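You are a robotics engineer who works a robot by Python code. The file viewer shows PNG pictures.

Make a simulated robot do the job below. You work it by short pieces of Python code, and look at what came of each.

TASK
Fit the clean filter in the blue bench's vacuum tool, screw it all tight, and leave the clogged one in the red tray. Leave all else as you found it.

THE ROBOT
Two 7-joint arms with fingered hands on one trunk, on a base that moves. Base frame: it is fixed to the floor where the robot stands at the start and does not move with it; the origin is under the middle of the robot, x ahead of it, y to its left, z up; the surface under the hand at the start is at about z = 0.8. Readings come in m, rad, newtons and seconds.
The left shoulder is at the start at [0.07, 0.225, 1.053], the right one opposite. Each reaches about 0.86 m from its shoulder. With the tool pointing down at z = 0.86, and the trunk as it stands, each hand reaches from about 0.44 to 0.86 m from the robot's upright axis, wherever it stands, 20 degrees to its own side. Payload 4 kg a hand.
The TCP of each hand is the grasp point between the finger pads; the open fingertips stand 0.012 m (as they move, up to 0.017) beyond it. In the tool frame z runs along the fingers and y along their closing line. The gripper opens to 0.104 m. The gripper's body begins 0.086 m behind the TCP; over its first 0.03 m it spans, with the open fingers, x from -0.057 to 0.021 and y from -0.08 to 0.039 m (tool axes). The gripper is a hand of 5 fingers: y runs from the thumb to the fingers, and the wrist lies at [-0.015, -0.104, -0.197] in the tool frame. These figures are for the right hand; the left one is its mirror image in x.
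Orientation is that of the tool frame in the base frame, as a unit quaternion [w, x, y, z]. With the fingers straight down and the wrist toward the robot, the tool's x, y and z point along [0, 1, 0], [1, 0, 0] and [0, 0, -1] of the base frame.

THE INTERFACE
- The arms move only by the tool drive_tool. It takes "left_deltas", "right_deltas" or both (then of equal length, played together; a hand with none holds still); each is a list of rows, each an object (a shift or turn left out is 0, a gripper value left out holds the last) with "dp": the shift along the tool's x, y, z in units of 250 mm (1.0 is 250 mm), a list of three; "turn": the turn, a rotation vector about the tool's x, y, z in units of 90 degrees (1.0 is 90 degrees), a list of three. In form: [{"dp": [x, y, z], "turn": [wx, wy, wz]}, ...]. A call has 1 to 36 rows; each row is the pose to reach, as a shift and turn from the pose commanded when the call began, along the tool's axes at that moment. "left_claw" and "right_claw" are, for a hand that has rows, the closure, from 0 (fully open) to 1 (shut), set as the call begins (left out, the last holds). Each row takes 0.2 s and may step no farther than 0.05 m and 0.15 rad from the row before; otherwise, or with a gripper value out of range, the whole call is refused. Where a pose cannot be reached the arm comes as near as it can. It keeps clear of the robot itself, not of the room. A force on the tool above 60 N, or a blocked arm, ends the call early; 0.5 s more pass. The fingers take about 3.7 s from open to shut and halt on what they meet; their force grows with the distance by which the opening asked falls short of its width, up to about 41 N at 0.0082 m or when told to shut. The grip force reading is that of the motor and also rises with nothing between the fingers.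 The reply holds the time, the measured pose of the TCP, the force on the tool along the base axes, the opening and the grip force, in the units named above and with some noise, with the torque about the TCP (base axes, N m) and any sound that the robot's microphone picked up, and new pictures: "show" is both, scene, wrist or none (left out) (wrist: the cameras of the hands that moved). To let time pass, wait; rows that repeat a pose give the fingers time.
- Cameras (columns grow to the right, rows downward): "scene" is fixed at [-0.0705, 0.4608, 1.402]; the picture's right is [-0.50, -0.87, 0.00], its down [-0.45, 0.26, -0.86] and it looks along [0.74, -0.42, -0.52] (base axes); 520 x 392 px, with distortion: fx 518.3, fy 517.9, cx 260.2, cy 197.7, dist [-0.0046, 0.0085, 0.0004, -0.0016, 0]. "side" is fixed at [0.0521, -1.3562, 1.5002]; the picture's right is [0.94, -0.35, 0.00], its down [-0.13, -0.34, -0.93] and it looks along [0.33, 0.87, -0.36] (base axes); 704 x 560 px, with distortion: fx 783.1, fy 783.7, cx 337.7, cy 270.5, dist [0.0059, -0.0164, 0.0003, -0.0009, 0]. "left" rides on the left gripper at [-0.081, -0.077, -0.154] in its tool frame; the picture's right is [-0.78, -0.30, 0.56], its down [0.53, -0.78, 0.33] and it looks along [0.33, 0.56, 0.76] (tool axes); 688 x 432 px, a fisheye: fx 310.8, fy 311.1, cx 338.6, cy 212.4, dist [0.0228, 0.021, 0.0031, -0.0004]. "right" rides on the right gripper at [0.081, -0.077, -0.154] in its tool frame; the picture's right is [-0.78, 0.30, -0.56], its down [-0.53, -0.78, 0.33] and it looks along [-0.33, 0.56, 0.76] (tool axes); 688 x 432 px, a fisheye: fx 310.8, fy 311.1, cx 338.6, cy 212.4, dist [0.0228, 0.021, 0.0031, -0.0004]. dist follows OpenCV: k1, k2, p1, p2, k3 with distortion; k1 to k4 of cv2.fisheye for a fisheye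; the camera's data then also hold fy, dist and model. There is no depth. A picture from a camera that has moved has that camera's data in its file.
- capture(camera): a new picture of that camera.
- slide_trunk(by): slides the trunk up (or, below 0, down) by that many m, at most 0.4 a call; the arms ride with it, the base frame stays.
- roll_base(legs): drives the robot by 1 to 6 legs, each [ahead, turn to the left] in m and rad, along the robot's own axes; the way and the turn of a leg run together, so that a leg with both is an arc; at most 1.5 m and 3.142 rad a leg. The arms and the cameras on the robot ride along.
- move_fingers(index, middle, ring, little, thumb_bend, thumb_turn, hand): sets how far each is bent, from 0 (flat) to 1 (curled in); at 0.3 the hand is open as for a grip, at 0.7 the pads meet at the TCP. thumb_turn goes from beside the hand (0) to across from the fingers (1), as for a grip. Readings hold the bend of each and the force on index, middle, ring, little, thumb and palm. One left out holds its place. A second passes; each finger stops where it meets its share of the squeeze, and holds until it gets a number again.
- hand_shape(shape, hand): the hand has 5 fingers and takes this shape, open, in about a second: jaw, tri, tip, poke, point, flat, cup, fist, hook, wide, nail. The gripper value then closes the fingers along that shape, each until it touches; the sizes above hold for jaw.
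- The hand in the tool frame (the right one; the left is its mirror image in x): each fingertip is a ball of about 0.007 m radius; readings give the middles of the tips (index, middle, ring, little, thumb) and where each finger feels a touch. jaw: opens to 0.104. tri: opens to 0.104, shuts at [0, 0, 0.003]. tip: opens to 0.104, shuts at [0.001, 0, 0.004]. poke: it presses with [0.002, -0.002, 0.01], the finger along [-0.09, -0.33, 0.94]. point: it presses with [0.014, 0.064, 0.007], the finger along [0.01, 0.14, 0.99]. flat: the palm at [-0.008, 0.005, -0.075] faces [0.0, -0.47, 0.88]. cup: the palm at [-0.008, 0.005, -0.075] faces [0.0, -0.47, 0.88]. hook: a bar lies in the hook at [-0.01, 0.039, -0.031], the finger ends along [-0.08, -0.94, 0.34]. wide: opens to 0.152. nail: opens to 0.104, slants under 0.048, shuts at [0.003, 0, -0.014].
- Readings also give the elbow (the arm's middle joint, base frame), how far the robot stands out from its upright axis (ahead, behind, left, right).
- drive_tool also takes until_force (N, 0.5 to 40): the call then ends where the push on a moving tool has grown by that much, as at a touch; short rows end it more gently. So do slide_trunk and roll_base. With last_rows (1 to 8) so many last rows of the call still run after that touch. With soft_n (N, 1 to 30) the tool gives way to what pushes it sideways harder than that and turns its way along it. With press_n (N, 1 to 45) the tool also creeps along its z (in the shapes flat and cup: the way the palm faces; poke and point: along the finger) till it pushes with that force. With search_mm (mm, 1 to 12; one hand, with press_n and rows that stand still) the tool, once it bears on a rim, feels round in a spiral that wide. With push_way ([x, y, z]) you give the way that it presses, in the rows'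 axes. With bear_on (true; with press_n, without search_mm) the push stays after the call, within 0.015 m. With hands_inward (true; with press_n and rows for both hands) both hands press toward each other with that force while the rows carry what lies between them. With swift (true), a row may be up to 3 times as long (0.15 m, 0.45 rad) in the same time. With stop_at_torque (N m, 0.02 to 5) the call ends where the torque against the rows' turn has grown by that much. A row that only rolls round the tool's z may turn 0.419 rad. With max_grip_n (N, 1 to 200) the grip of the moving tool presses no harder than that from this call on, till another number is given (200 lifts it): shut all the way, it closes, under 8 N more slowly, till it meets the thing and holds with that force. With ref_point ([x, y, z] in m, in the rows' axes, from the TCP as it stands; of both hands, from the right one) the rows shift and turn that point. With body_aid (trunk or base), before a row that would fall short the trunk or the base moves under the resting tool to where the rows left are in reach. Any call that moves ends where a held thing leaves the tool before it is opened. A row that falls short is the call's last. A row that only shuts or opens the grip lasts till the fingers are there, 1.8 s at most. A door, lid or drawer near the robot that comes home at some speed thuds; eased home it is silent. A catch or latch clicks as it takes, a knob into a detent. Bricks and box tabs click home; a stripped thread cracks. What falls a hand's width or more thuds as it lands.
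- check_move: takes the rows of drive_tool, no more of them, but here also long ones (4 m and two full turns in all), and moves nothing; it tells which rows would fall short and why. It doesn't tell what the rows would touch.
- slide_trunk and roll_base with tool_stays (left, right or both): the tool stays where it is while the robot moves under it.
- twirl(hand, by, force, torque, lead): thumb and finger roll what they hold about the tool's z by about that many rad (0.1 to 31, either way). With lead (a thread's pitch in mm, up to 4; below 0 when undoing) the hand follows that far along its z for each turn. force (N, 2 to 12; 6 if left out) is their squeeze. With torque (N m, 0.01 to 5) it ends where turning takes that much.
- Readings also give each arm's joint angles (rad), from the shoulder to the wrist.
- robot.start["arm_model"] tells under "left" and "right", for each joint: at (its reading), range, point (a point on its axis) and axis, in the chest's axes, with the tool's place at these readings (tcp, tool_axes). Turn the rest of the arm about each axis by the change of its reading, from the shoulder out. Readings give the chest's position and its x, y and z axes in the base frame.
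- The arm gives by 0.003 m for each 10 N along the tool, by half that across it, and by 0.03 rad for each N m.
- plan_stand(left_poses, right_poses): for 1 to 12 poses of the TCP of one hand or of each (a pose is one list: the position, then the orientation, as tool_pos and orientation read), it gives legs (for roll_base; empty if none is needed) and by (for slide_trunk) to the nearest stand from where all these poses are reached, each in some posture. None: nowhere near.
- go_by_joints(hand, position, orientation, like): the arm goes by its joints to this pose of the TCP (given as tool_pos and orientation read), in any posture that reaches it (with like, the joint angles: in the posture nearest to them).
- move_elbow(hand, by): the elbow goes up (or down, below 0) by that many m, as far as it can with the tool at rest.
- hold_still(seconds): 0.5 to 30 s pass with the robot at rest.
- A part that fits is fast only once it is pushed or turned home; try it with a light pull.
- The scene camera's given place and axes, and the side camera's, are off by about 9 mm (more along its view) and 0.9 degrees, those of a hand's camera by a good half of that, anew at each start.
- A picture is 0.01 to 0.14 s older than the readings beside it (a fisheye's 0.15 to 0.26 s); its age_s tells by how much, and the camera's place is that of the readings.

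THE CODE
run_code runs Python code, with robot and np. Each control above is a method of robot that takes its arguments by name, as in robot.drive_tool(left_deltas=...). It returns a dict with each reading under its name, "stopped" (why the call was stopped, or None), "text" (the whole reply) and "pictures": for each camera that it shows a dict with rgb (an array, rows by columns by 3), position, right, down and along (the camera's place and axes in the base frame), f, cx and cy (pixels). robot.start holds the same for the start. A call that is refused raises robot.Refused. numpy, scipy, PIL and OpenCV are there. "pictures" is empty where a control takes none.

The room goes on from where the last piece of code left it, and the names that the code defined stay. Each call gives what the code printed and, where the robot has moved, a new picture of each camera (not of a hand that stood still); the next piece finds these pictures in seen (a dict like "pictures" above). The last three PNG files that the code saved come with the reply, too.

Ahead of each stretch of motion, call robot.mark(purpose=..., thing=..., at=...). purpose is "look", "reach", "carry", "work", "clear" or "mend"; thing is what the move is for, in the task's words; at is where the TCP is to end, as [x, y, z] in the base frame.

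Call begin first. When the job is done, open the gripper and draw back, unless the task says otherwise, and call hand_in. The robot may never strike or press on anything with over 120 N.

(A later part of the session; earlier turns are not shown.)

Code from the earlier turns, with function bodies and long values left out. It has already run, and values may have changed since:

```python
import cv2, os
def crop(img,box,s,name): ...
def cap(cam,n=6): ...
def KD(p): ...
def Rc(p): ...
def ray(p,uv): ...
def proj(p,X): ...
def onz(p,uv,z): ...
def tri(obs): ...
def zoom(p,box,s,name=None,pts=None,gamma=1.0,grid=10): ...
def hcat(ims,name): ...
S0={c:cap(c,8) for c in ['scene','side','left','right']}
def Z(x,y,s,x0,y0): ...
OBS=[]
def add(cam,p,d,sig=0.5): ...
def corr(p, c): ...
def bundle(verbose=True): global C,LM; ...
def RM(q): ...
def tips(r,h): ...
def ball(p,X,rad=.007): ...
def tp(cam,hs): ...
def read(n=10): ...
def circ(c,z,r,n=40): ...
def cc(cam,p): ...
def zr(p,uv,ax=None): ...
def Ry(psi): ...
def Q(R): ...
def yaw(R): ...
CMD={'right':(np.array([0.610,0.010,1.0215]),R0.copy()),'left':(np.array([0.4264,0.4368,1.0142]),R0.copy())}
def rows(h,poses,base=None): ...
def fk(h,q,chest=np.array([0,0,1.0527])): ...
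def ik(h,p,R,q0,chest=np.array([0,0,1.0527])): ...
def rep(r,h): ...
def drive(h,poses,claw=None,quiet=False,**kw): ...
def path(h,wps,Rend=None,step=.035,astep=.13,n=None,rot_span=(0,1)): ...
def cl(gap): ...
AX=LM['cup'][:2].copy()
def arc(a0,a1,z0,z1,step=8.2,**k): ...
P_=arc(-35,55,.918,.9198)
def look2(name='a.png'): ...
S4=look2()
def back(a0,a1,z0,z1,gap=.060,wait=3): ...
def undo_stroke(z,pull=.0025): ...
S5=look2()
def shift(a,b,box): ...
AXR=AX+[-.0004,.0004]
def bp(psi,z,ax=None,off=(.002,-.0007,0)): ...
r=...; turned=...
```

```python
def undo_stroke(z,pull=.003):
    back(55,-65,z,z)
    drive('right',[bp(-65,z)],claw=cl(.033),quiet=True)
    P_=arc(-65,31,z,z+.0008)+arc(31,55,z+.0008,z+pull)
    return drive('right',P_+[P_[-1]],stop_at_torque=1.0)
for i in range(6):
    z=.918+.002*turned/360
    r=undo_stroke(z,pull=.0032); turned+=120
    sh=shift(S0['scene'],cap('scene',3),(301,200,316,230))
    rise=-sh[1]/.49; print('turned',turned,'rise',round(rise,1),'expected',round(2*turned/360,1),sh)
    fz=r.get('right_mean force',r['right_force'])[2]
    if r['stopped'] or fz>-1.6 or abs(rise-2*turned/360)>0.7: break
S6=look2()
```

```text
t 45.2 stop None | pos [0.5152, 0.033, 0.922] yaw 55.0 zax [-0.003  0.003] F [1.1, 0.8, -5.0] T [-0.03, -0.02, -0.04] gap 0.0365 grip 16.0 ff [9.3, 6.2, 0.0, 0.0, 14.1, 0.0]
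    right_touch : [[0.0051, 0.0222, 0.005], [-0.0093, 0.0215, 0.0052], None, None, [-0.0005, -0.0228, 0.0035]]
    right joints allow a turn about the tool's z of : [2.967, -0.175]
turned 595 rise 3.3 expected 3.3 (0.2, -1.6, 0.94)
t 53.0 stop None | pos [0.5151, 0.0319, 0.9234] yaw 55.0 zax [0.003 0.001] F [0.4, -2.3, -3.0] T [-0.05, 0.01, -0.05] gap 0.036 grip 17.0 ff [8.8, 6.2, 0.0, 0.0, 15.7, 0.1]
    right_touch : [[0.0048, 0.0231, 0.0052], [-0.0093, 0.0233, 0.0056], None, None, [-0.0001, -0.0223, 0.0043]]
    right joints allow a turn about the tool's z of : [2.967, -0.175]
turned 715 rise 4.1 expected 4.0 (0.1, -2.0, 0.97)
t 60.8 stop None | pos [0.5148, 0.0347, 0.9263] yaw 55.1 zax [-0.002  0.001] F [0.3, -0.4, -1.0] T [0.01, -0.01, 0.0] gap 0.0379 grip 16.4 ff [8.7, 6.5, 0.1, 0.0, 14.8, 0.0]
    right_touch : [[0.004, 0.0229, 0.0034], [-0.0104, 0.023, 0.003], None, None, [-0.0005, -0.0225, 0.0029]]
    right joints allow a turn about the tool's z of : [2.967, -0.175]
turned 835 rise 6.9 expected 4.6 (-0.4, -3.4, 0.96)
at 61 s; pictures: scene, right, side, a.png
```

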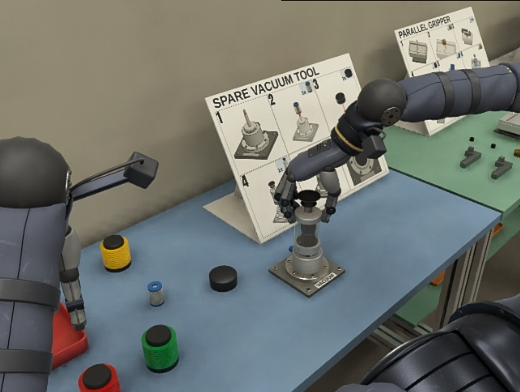

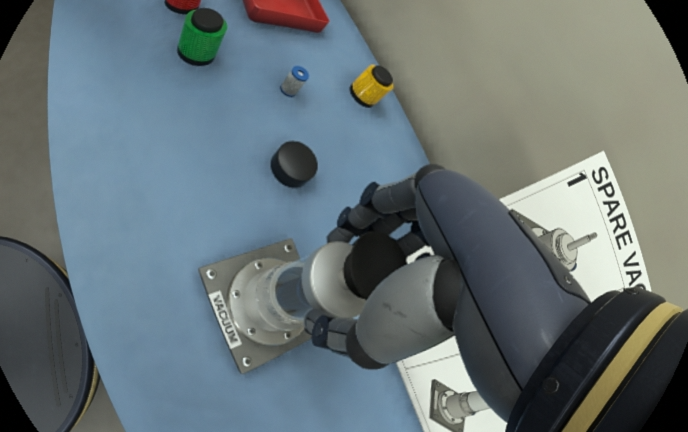

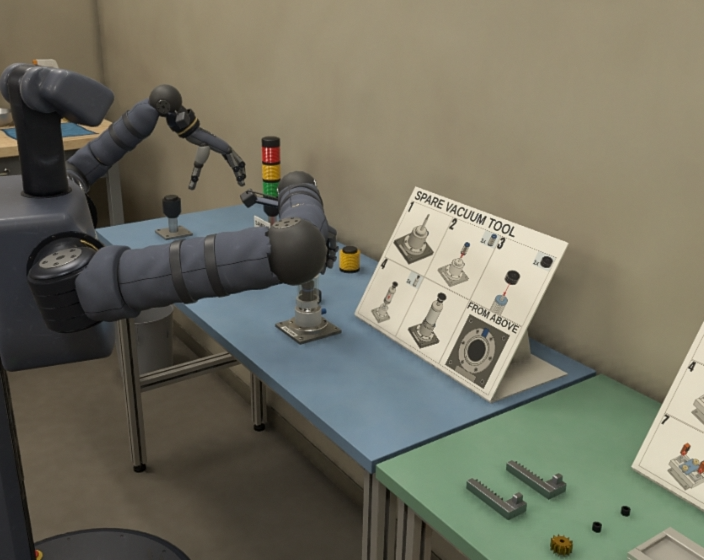

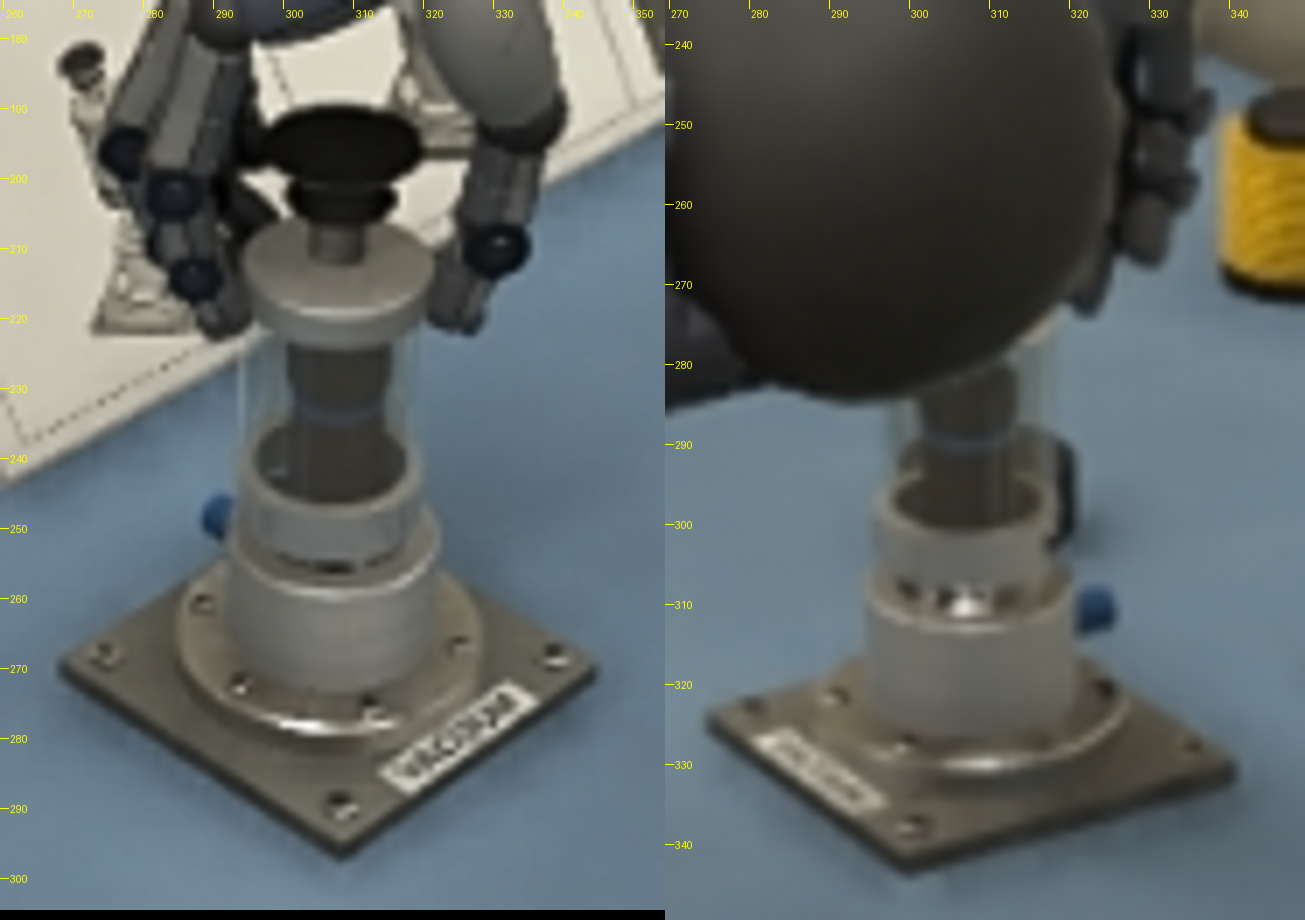

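```python
ps=cc('scene',S0['scene']); print(onz(ps,(501,213),.801),onz(ps,(322,376),.801))
PARK=np.array([.535,-.125])
robot.mark(purpose='carry',thing="vacuum tool's bowl",at=[PARK[0],PARK[1],0.873])
p0=CMD['right'][0]; e=bp(25,.882,PARK)
wp=[p0+[0,-.0005,.03],p0+[0,-.0005,.062],np.array([.519,.0,1.003]),np.array([.531,-.09,.985]),e[0]+[0,0,.05],e[0]]
P_=path('right',wp,e[1],step=.025,rot_span=(.25,.9))
print(np.array([p for p,_ in P_]).round(3)); print(robot.check_move(right_deltas=rows('right',P_))['text'])
r=drive('right',P_)
if not r['stopped']:
    r=drive('right',[bp(25,z,PARK) for z in np.arange(.880,.8655,-.002)],until_force=3)
S7={c:cap(c,3) for c in['scene','side']}
hcat([zoom(S7['scene'],(260,150,410,305),6),zoom(S7['side'],(270,245,380,380),7)],'a.png')
```

```text
[ 0.45545289 -0.42563938  0.801     ] [0.30948388 0.14931668 0.801     ]
[[ 0.514  0.034  0.936]
 [ 0.514  0.034  0.949]
 [ 0.514  0.034  0.965]
 [ 0.514  0.034  0.984]
 [ 0.515  0.025  0.996]
 [ 0.519  0.002  1.003]
 [ 0.522 -0.019  1.002]
 [ 0.525 -0.043  0.999]
 [ 0.528 -0.066  0.994]
 [ 0.531 -0.086  0.987]
 [ 0.532 -0.101  0.977]
 [ 0.533 -0.115  0.958]
 [ 0.533 -0.123  0.939]
 [ 0.534 -0.123  0.922]
 [ 0.534 -0.123  0.907]
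 [ 0.534 -0.123  0.893]
 [ 0.534 -0.123  0.882]]
every row is in reach
right fingertips at the last pose, as now bent (base frame): [[0.555, -0.108, 0.878], [0.563, -0.124, 0.878], [0.564, -0.14, 0.882], [0.572, -0.154, 0.894], [0.509, -0.135, 0.88]]
t 64.7 stop None | pos [0.5332, -0.1254, 0.8814] yaw 25.2 zax [ 0.002 -0.001] F [0.0, -1.2, -0.9] T [0.0, 0.01, -0.03] gap 0.0359 grip 15.4 ff [7.0, 7.0, 1.2, 0.1, 13.0, 0.0]
    right_touch : [[0.0037, 0.0208, 0.0022], [-0.0114, 0.0227, 0.0034], [-0.0233, 0.0158, -0.0002], None, [-0.0005, -0.0215, 0.0028]]
    right joints allow a turn about the tool's z of : [5.76, -0.349]
t 67.2 stop stopped in row 8 (right hand): the force on the tool changed by as much as was asked; the commanded pose now lies on the row's line, as far along as the tool got | pos [0.5341, -0.1248, 0.8677] yaw 25.2 zax [ 0.002 -0.001] F [-0.5, 0.5, 0.9] T [-0.03, 0.02, 0.05] gap 0.0363 grip 16.5 ff [7.8, 7.4, 2.4, 0.1, 15.0, 0.0]
    right_touch : [[0.0038, 0.0217, 0.0021], [-0.0106, 0.0231, 0.0034], [-0.0234, 0.0157, -0.0001], None, [-0.001, -0.0225, 0.0034]]
    right joints allow a turn about the tool's z of : [5.76, -0.349]
    stopped in row 8 (right hand) : the force on the tool changed by as much as was asked; the commanded pose now lies on the row's line, as far along as the tool got
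at 67 s; pictures: scene, right, side, a.png
```

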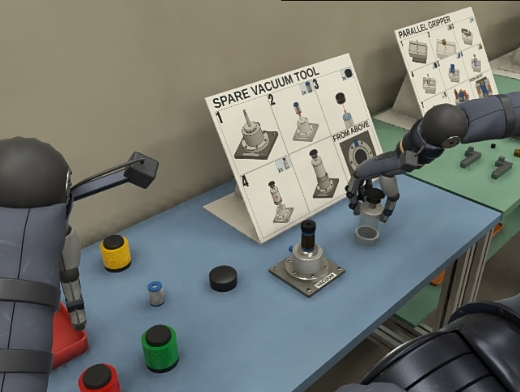

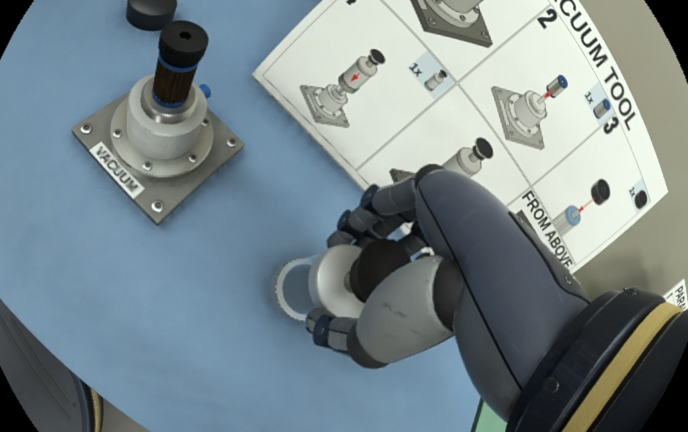

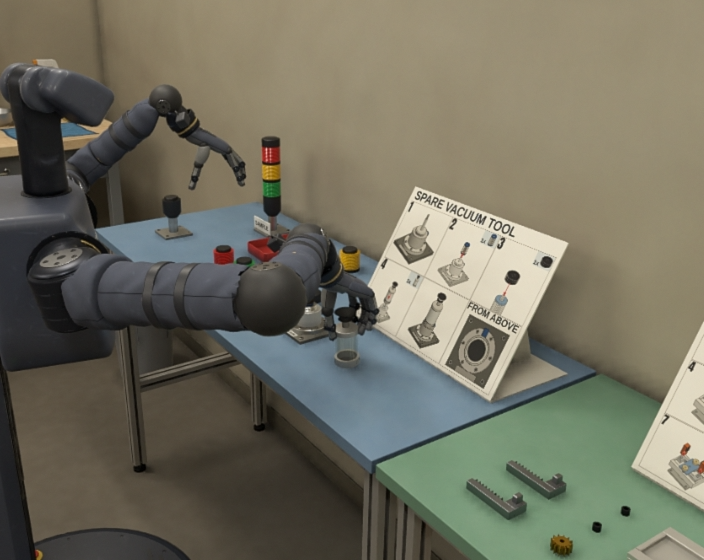

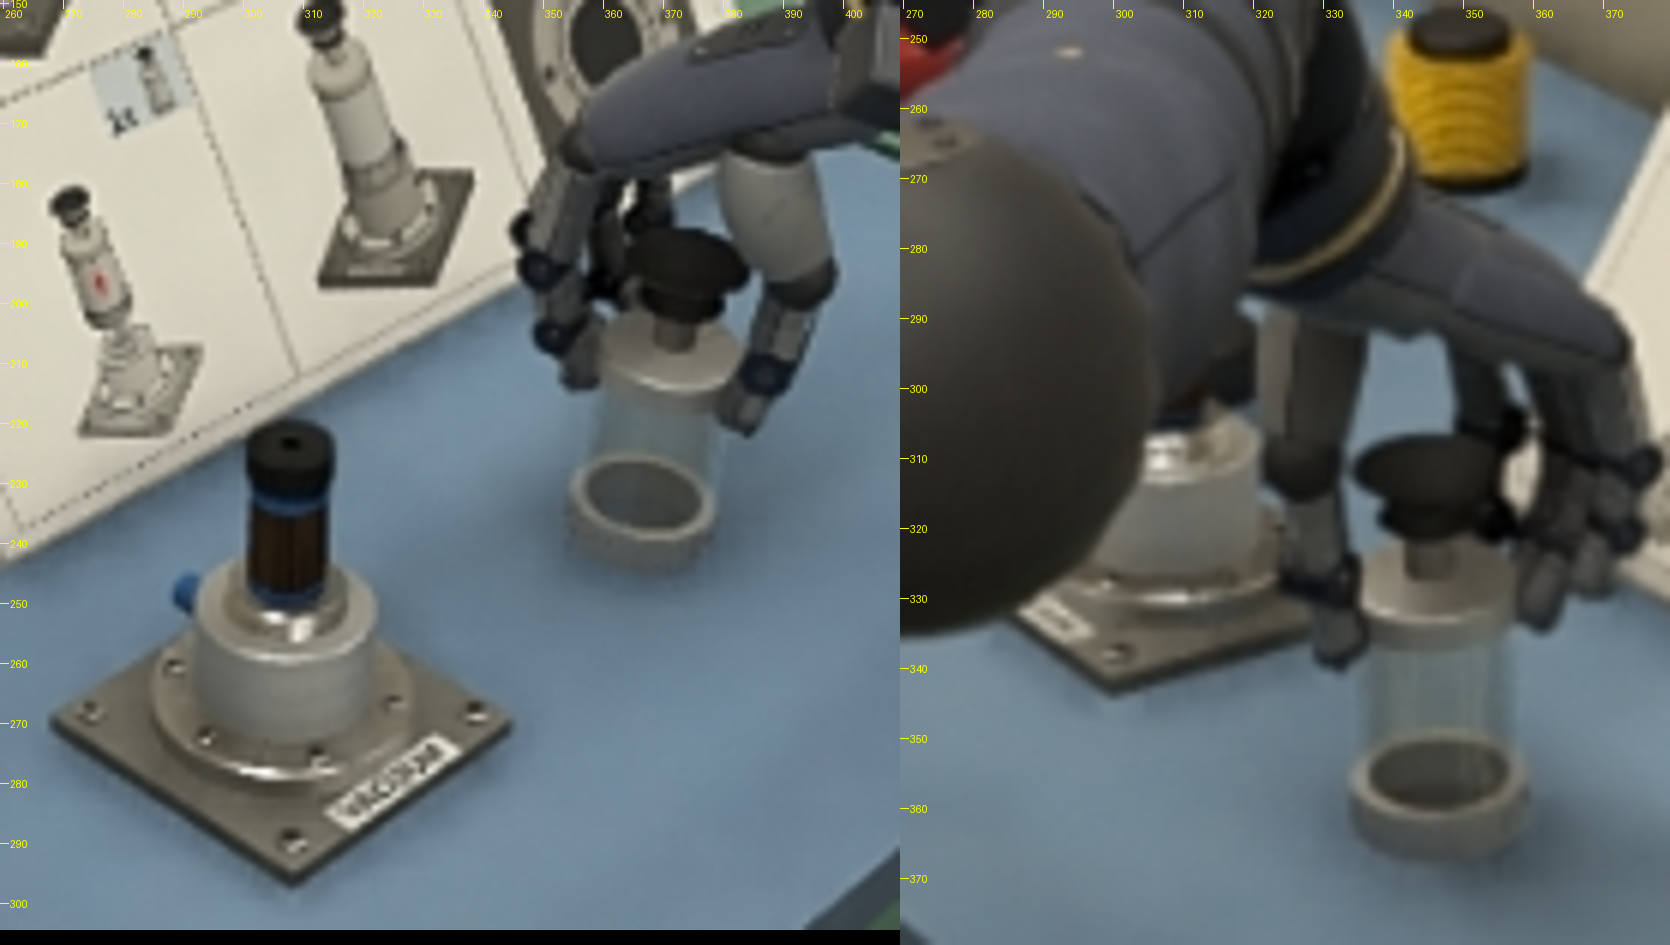

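```python
S7['right']=cap('right',4); r7=r
ps=cc('scene',S7['scene']);pd=cc('side',S7['side']);pr=cc('right',S7['right'])
print('cup',tri([(ps,Z(687,259,6,260,150)),(pd,Z(1430-900,466,7,270,245))]))
print('ring top',tri([(ps,Z(643,495,6,260,150)),(pd,Z(1439-900,774,7,270,245))]))
print('nut',tri([(ps,Z(290,443,6,260,150)),(pr,(185,36))]))
pts=np.vstack([proj(pr,circ(AX,z,rr,30)) for z,rr in[(.905,.013),(.890,.012),(.857,.012),(.847,.0265)]])
hcat([zoom(S7['right'],(120,10,230,150),8,pts=pts),zoom(S7['right'],(140,10,230,130),8,gamma=.55)],'a.png')
```

```text
cup (array([ 0.5345, -0.1306,  0.9062]), [0.0004, 0.0004])
ring top (array([ 0.5395, -0.1275,  0.8134]), [0.0001, 0.0001])
nut (array([0.5178, 0.0322, 0.9041]), [0.0004, 0.0004])
at 67 s; pictures: a.png
```

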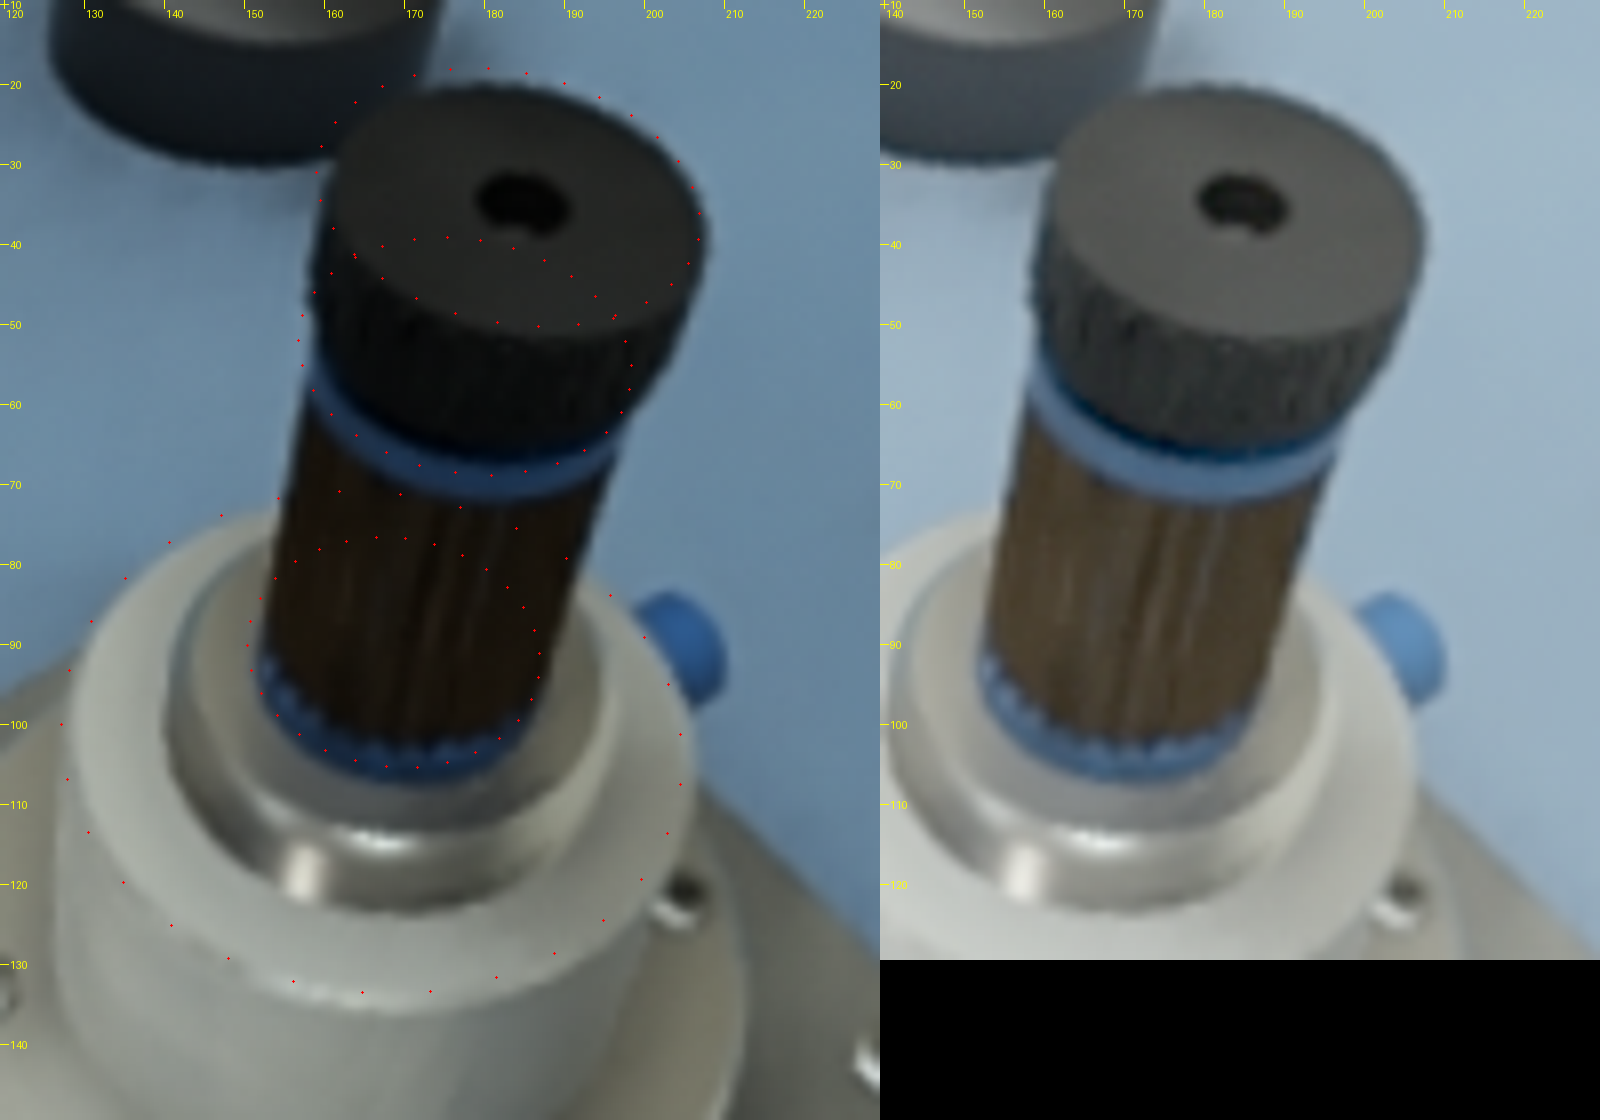

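```python
robot.mark(purpose='clear',thing="vacuum tool's bowl",at=[.534,-.125,.935])
p0,Rr=CMD['right']; CMD['right']=(np.array([.5338,-.1246,.8675]),Ry(25)); p0,Rr=CMD['right']
r=drive('right',[(p0,Rr)],claw=cl(.07))
NP=np.r_[AX,.902]
r=drive('right',path('right',[p0+[0,0,.035],p0+[0,.002,.062]],step=.025),quiet=True)
robot.mark(purpose='reach',thing="filter's nut",at=NP.tolist())
r=drive('right',path('right',[[.526,-.05,.945],np.r_[AX,.932]],step=.035))
r=robot.hand_shape(shape='tip',hand='right'); rep(r,'right'); print(r['right_fingertips'],r['right_bend'])
r8=r; S8={c:cap(c,3) for c in['scene','side','right']}
hcat([zoom(S8['scene'],(260,150,410,305),6),zoom(S8['side'],(270,245,380,380),7)],'a.png')
pr=cc('right',S8['right'])
pts=np.vstack([proj(pr,circ(AX,z,rr,30)) for z,rr in[(.904,.013),(.856,.012),(.847,.0265)]]+[proj(pr,[LM[k] for k in['FL','FR','NL','NR']])])
zoom(S8['right'],(180,170,440,400),5,'b.png',pts=pts,gamma=.7)
```

```text
t 68.6 stop None | pos [0.534, -0.1247, 0.8673] yaw 25.2 zax [ 0.002 -0.001] F [0.3, -0.4, 0.2] T [-0.04, -0.02, -0.01] gap 0.069 grip 0.0 ff [0.0, 0.1, 0.0, 0.0, 0.1, 0.0]
    left_mean force : [0.09, 0.01, 0.13]
    right_mean force : [0.12, -0.07, 0.31]
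    right joints allow a turn about the tool's z of : [5.76, -0.349]
t 71.5 stop None | pos [0.5166, 0.0316, 0.9298] yaw 25.2 zax [ 0.002 -0.001] F [-0.3, 0.9, -0.7] T [0.0, 0.02, 0.02] gap 0.069 grip 0.1 ff [0.0, 0.1, 0.0, 0.0, 0.0, 0.0]
    right joints allow a turn about the tool's z of : [2.443, -0.698]
t 72.4 stop None | pos [0.5178, 0.033, 0.9298] yaw 25.2 zax [ 0.002 -0.001] F [-0.4, -1.3, -0.5] T [-0.04, -0.01, 0.01] gap 0.1017 grip 0.1 ff [0.1, 0.1, 0.0, 0.0, 0.0, 0.0]
[[0.0008, 0.0572, 0.0031], [-0.0094, -0.0031, -0.0445], [-0.0249, -0.0074, -0.0515], [-0.0377, -0.01, -0.0563], [0.0002, -0.059, 0.0022]] [0.31, 0.91, 0.93, 0.93, 0.3, 0.97]
at 72 s; pictures: scene, right, side, a.png, b.png
```

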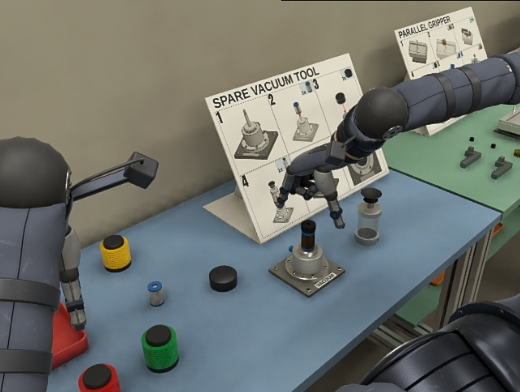

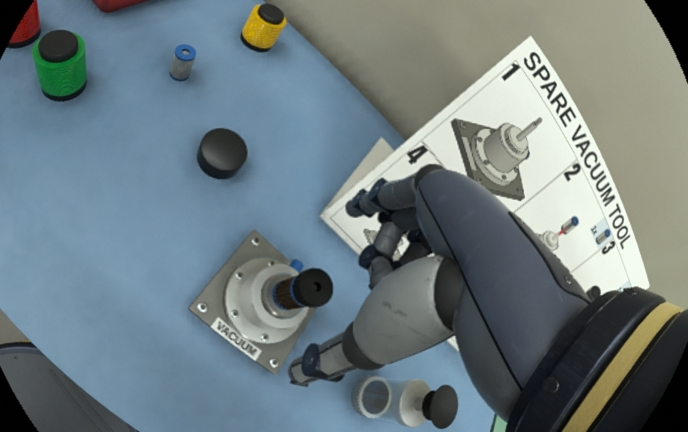

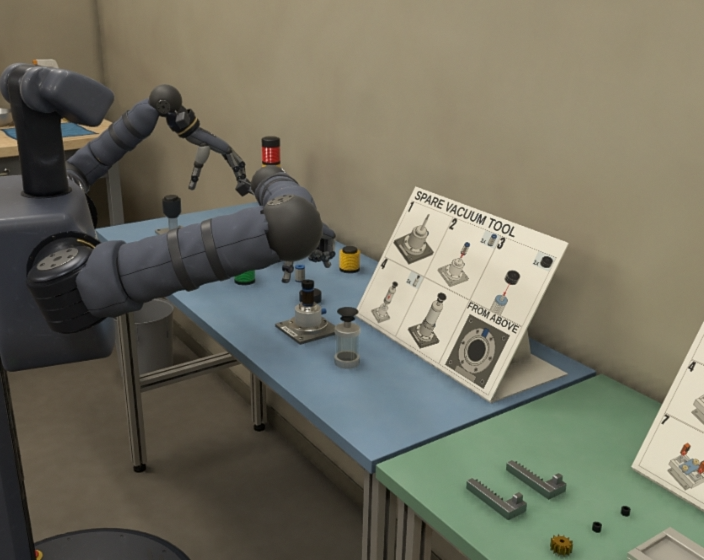

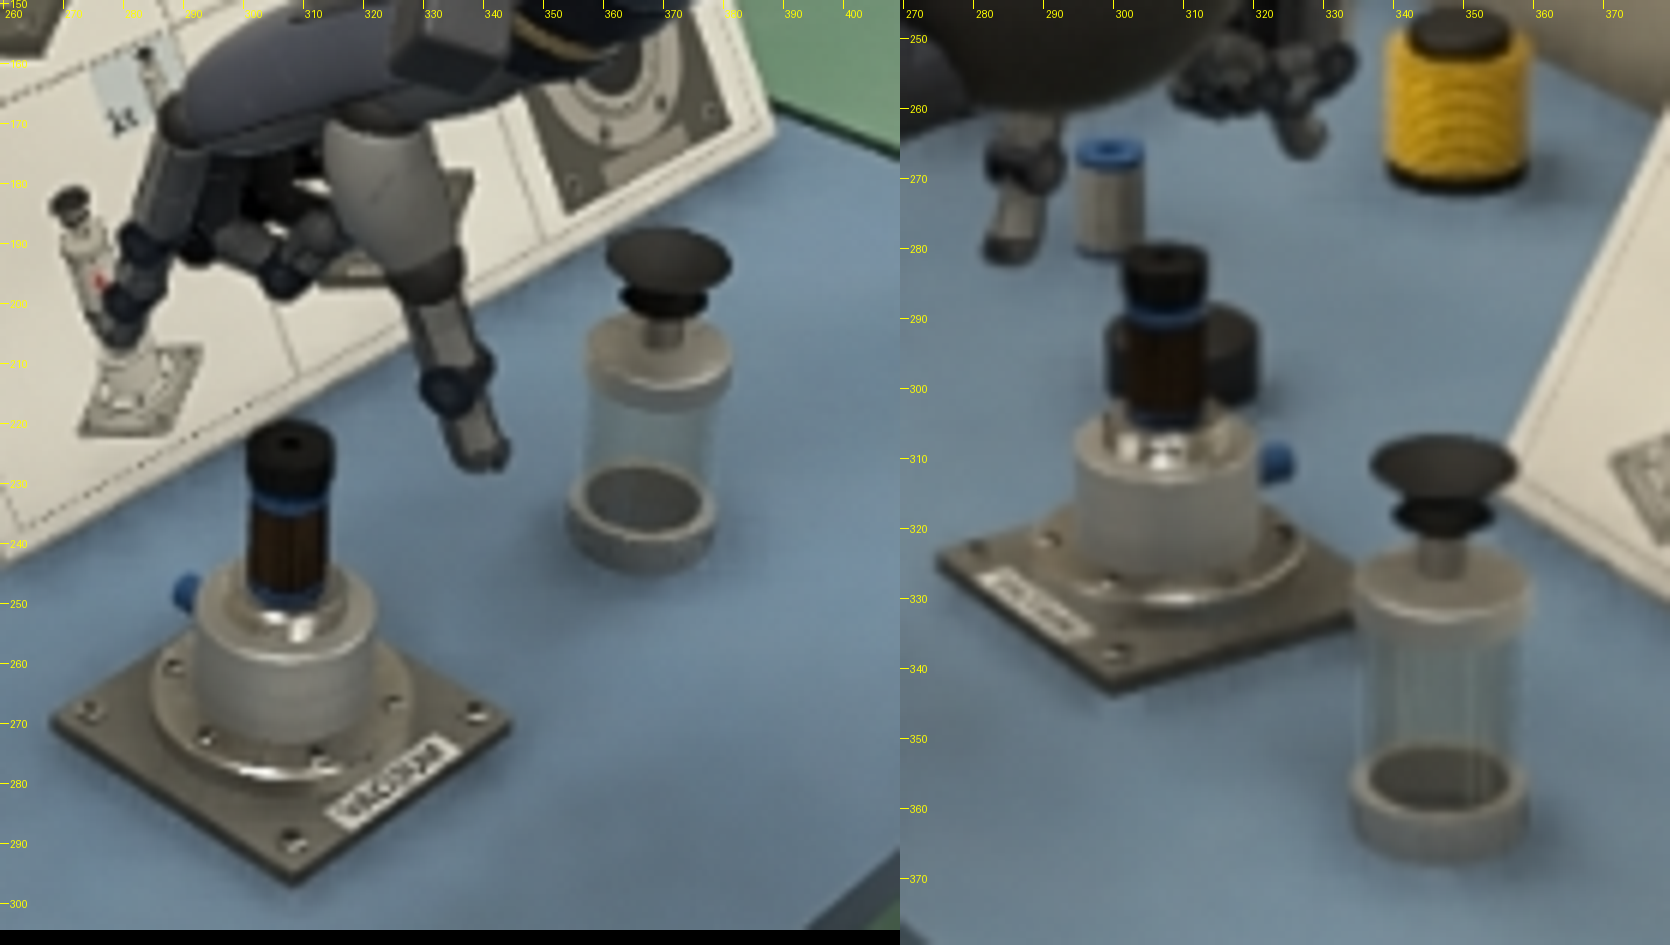

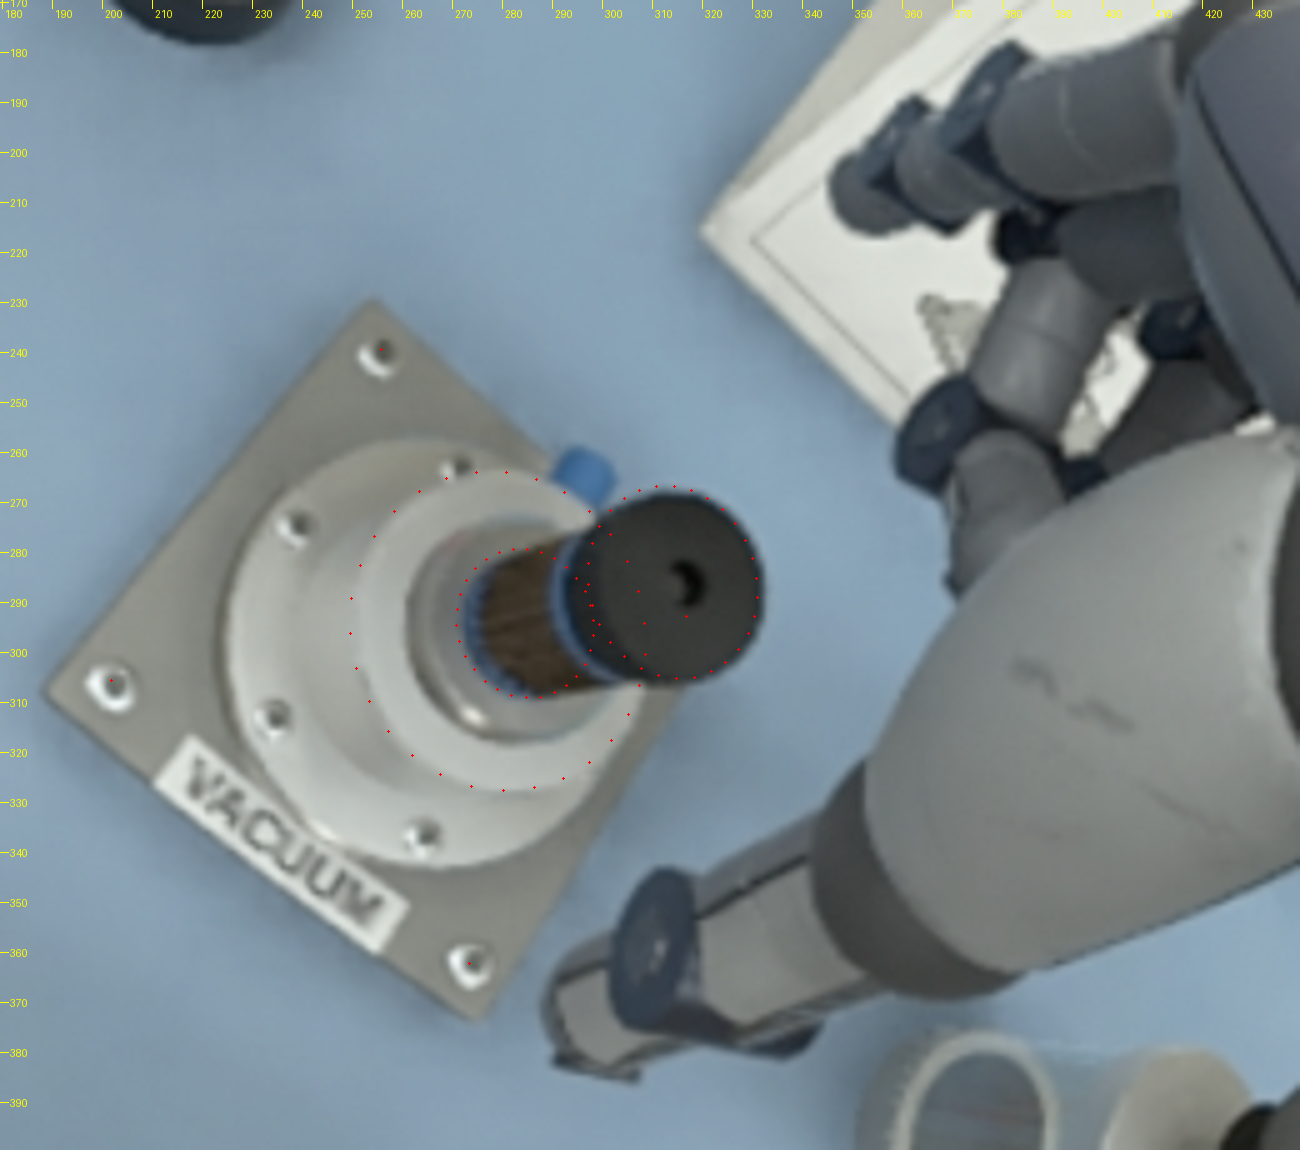

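```python
add('right',S8['right'],dict(FL=Z(383,351,5,180,170),NL=Z(114,683,5,180,170),NR=Z(474,961,5,180,170),bBL=Z(699,231,5,180,170),nut=Z(684,584,5,180,170)))
add('scene',S8['scene'],dict(nut=Z(290,443,6,260,150),pcup=Z(668,258,6,260,150),pring=Z(643,499,6,260,150)))
add('side',S8['side'],dict(nut=Z(1165-900,256,7,270,245),pcup=Z(1444-900,465,7,270,245),pring=Z(1440-900,779,7,270,245)))
OBS[:]=[o for o in OBS if not(o[0]=='side' and o[2]=='filt')]
add('side',S8['side'],dict(filt=Z(1110-900,149,7,270,245)))
add('right',S7['right'],dict(nut=Z(523,205,8,120,10)),1.)
bundle()
MR=np.array([[-0.7764,0.295,-0.557],[-0.5343,-0.777,0.333],[-0.3342,0.5556,0.761]]);u,_,v=np.linalg.svd(MR);MR=u@v
ML=MR*np.array([[1,-1,-1],[-1,1,1],[-1,1,1]])
def campose(h):
    p=robot.capture(camera=h)['pictures'][h]; R=Rc(p).T@(MR if h=='right' else ML)
    return p['position']-R@np.array([.081 if h=='right' else -.081,-.0773,-.1542]),R
cp,cR=campose('right'); print(cp,yaw(cR),cR[:,2],CMD['right'][0])
CMD['right']=((cp+np.array([.5172,.0323,.9298]))/2,Ry(25))
NP=np.r_[AX,.902]
r=drive('right',path('right',[NP],step=.008,n=8),claw=cl(.036))
print(campose('right')[0],r['right_fingertips'])
def look3(h='right',name='a.png',gam=.7,pts=None):
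    S={c:cap(c,3) for c in['scene','side',h]}
    f=lambda c: None if pts is None else proj(cc(c,S[c]),pts)
    hcat([zoom(S['scene'],(275,190,345,275),8,gamma=gam,pts=f('scene')),zoom(S['side'],(275,250,340,325),9,gamma=gam,pts=f('side')),zoom(S[h],(260,200,420,360),4,gamma=gam,grid=20,pts=f(h))],name); return S
S9=look3()
```

```text
scene [ 0.0004  0.0024 -0.0197 -0.002  -0.001   0.0243]
side [-0.0012 -0.002   0.0023 -0.0007  0.0056 -0.0058]
left [-0.0006  0.0009 -0.0052 -0.0022 -0.0022  0.0103]
right [ 0.0014 -0.0054  0.0051  0.0011  0.0006  0.0046]
FL [0.5475 0.0826 0.8079]
FR [0.5665 0.0026 0.8079]
NL [0.4675 0.0637 0.8078]
NR [ 0.4862 -0.0168  0.8079]
bBL [0.6317 0.0633 0.802 ]
bBR [ 0.7182 -0.3513  0.8017]
bBack [0.8198 0.1034 0.8021]
bTL [0.7787 0.0934 1.0638]
bTR [ 0.8658 -0.3188  1.063 ]
cup [0.5169 0.033  0.9553]
filt [0.5865 0.2962 0.834 ]
grn [0.462  0.3347 0.8511]
nut [0.5172 0.0323 0.9049]
pcup [ 0.5401 -0.1279  0.9044]
pring [ 0.54   -0.1279  0.8115]
red [0.4347 0.4315 0.8519]
yel [0.7236 0.322  0.8518]
rms 0.45322111634875734 []
[0.51633652 0.03311143 0.93062394] 25.253574194780928 [-2.55822538e-04 -1.37025506e-03 -1.00005119e+00] [0.5167824  0.03310738 0.932     ]
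t 74.4 stop None | pos [0.516, 0.0335, 0.9029] yaw 25.2 zax [ 0.002 -0.001] F [0.4, 0.9, -0.6] T [0.01, -0.03, -0.02] gap 0.0343 grip 0.2 ff [0.0, 0.1, 0.0, 0.0, 0.0, 0.0]
    right joints allow a turn about the tool's z of : [2.618, -0.698]
[0.51454654 0.03456361 0.90397322] [[-0.0008, 0.0252, 0.0047], [-0.0089, -0.0038, -0.0468], [-0.0248, -0.0066, -0.0552], [-0.037, -0.008, -0.0619], [0.0003, -0.0259, 0.0026]]
at 74 s; pictures: scene, right, side, a.png
```

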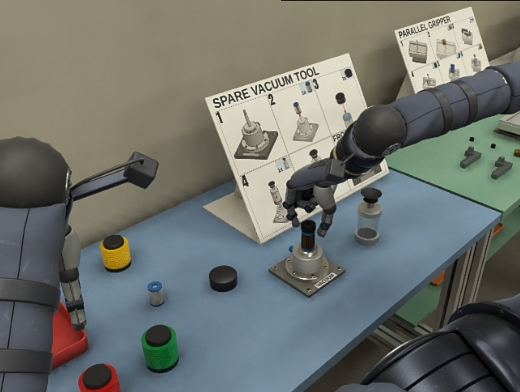

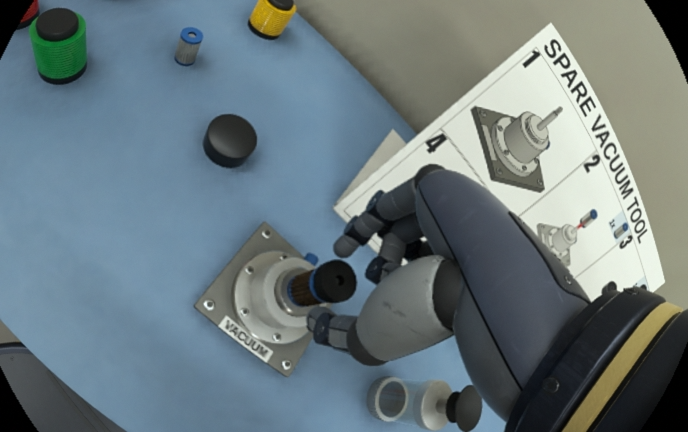

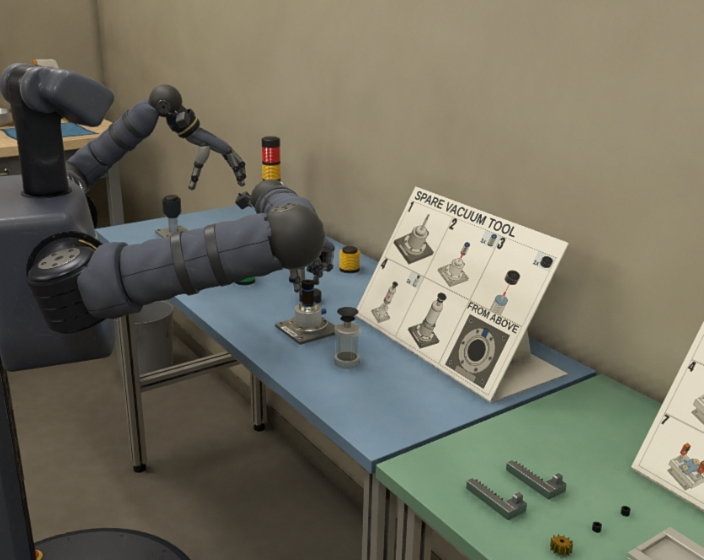

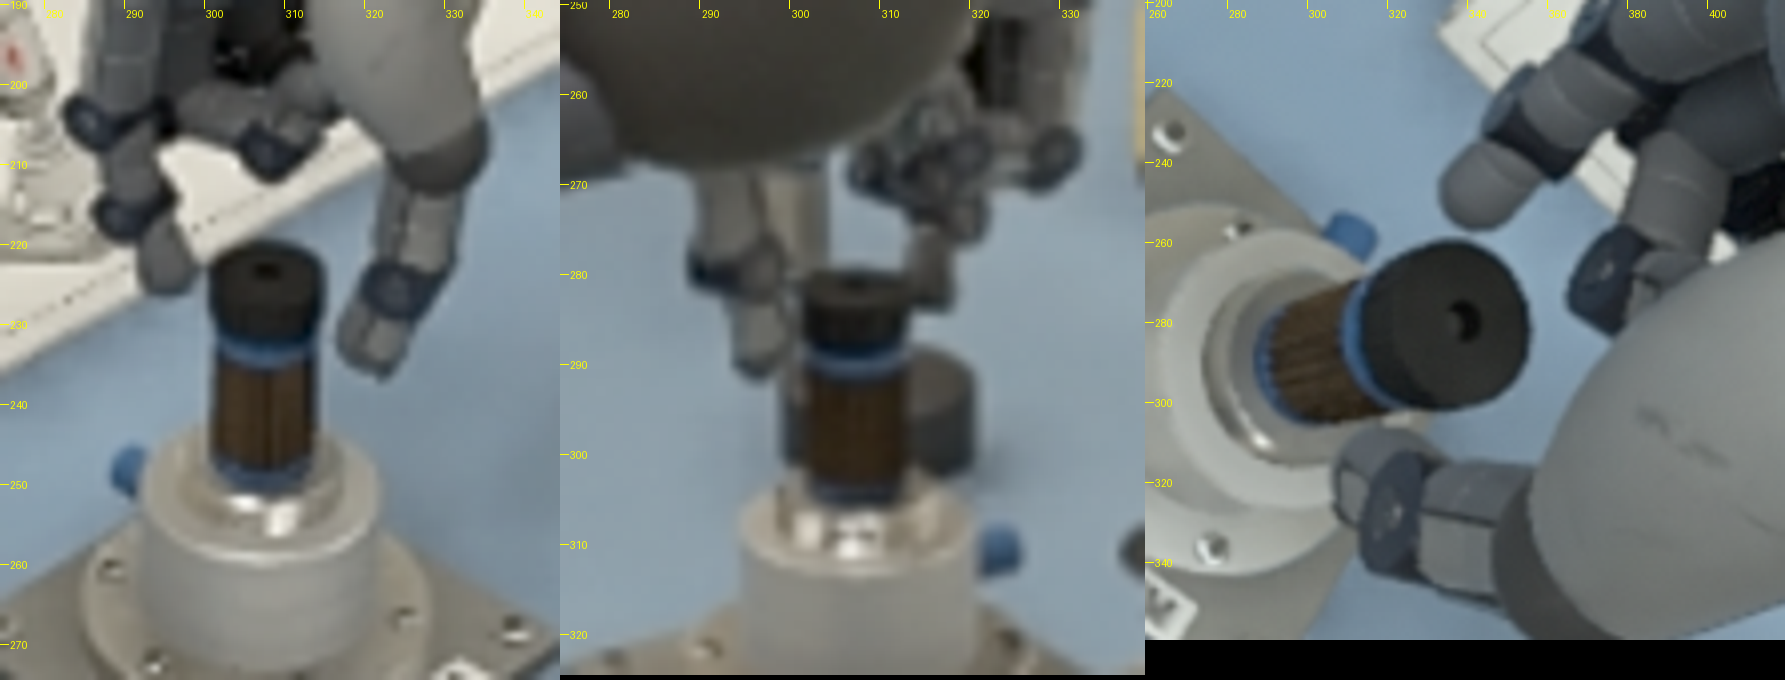

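```python
ps=cc('scene',S9['scene']);pd=cc('side',S9['side'])
a=tri([(ps,(295.4,223.0)),(pd,(315.6,281.3))]);b=tri([(ps,(320.5,232.6)),(pd,(296.7,288.6))]);print(a,b,(a[0]+b[0])/2, tips(r,'right')[[0,4]].mean(0))
AX=np.array([.5170,.0326])
CMD['right']=(np.array([.5158,.0337,.9030]),Ry(25))
NP=np.r_[AX,.902]
r=drive('right',[(NP,Ry(25))],claw=cl(.031)); print(campose('right')[0])
robot.mark(purpose='work',thing="filter's nut",at=[AX[0],AX[1],.907])
r=robot.twirl(hand='right',by=-6.28,force=9,lead=-1.0); rep(r,'right'); print(r['text'][:400]); print(campose('right')[0],r['right_fingertips'])
S10=look3()
print(shift(S9['scene'],S10['scene'],(301,217,314,226)))
```

```text
(array([0.5385, 0.0443, 0.8976]), [0.0001, 0.0001]) (array([0.4917, 0.0237, 0.8967]), [0.0006, 0.0006]) [0.5151  0.034   0.89715] [0.51579568 0.03312099 0.89925005]
t 75.0 stop None | pos [0.5169, 0.0323, 0.9022] yaw 25.2 zax [ 0.002 -0.001] F [0.5, -0.3, 0.0] T [0.01, -0.01, 0.02] gap 0.0297 grip 0.0 ff [1.0, 0.1, 0.0, 0.1, 1.0, 0.0]
    right_touch : [[0.001, 0.013, 0.0023], None, None, None, [0.0007, -0.0119, 0.0009]]
    right joints allow a turn about the tool's z of : [2.618, -0.698]
[0.51586215 0.03258244 0.90267326]
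t 119.2 stop None | pos [0.516, 0.0315, 0.9049] yaw 24.3 zax [-0.002  0.001] F [-0.1, -1.0, -0.7] T [-0.02, -0.02, 0.02] gap 0.0324 grip 0.1 ff [0.1, 0.0, 0.0, 0.1, 0.1, 0.0]
    left_mean force : [-0.27, -0.23, -0.06]
    right_mean force : [0.09, -0.09, -0.25]
    fingers rolled : -6.283
    strokes : 5
time: 119.2
left_tool_pos: [0.427, 0.4373, 1.0131]
left_orientation: [-0.001, 0.707, 0.707, -0.001]
left_force: [-0.6, 0.4, 0.6]
left_mean force: [-0.27, -0.23, -0.06]
left_torque: [-0.01, 0.01, 0.02]
left_finger_gap: 0.1035
left_grasp_force: 0.1
left_shape: jaw
left_bend: [0.3, 0.3, 0.3, 0.3, 0.3, 0.97]
left_finger forces: [0.1, 0.0, 0.0, 0.0, 0.0, 0.0]
left_fingertips: [[-0.0062, 0.0583, 0.0034]
[0.51663777 0.03230257 0.90509838] [[0.0006, 0.024, 0.0041], [-0.0086, -0.0042, -0.0482], [-0.0253, -0.0067, -0.0576], [-0.0367, -0.008, -0.0622], [-0.0007, -0.0241, 0.0027]]
(0.2, -0.3, 1.0)
at 119 s; pictures: scene, side, a.png
```

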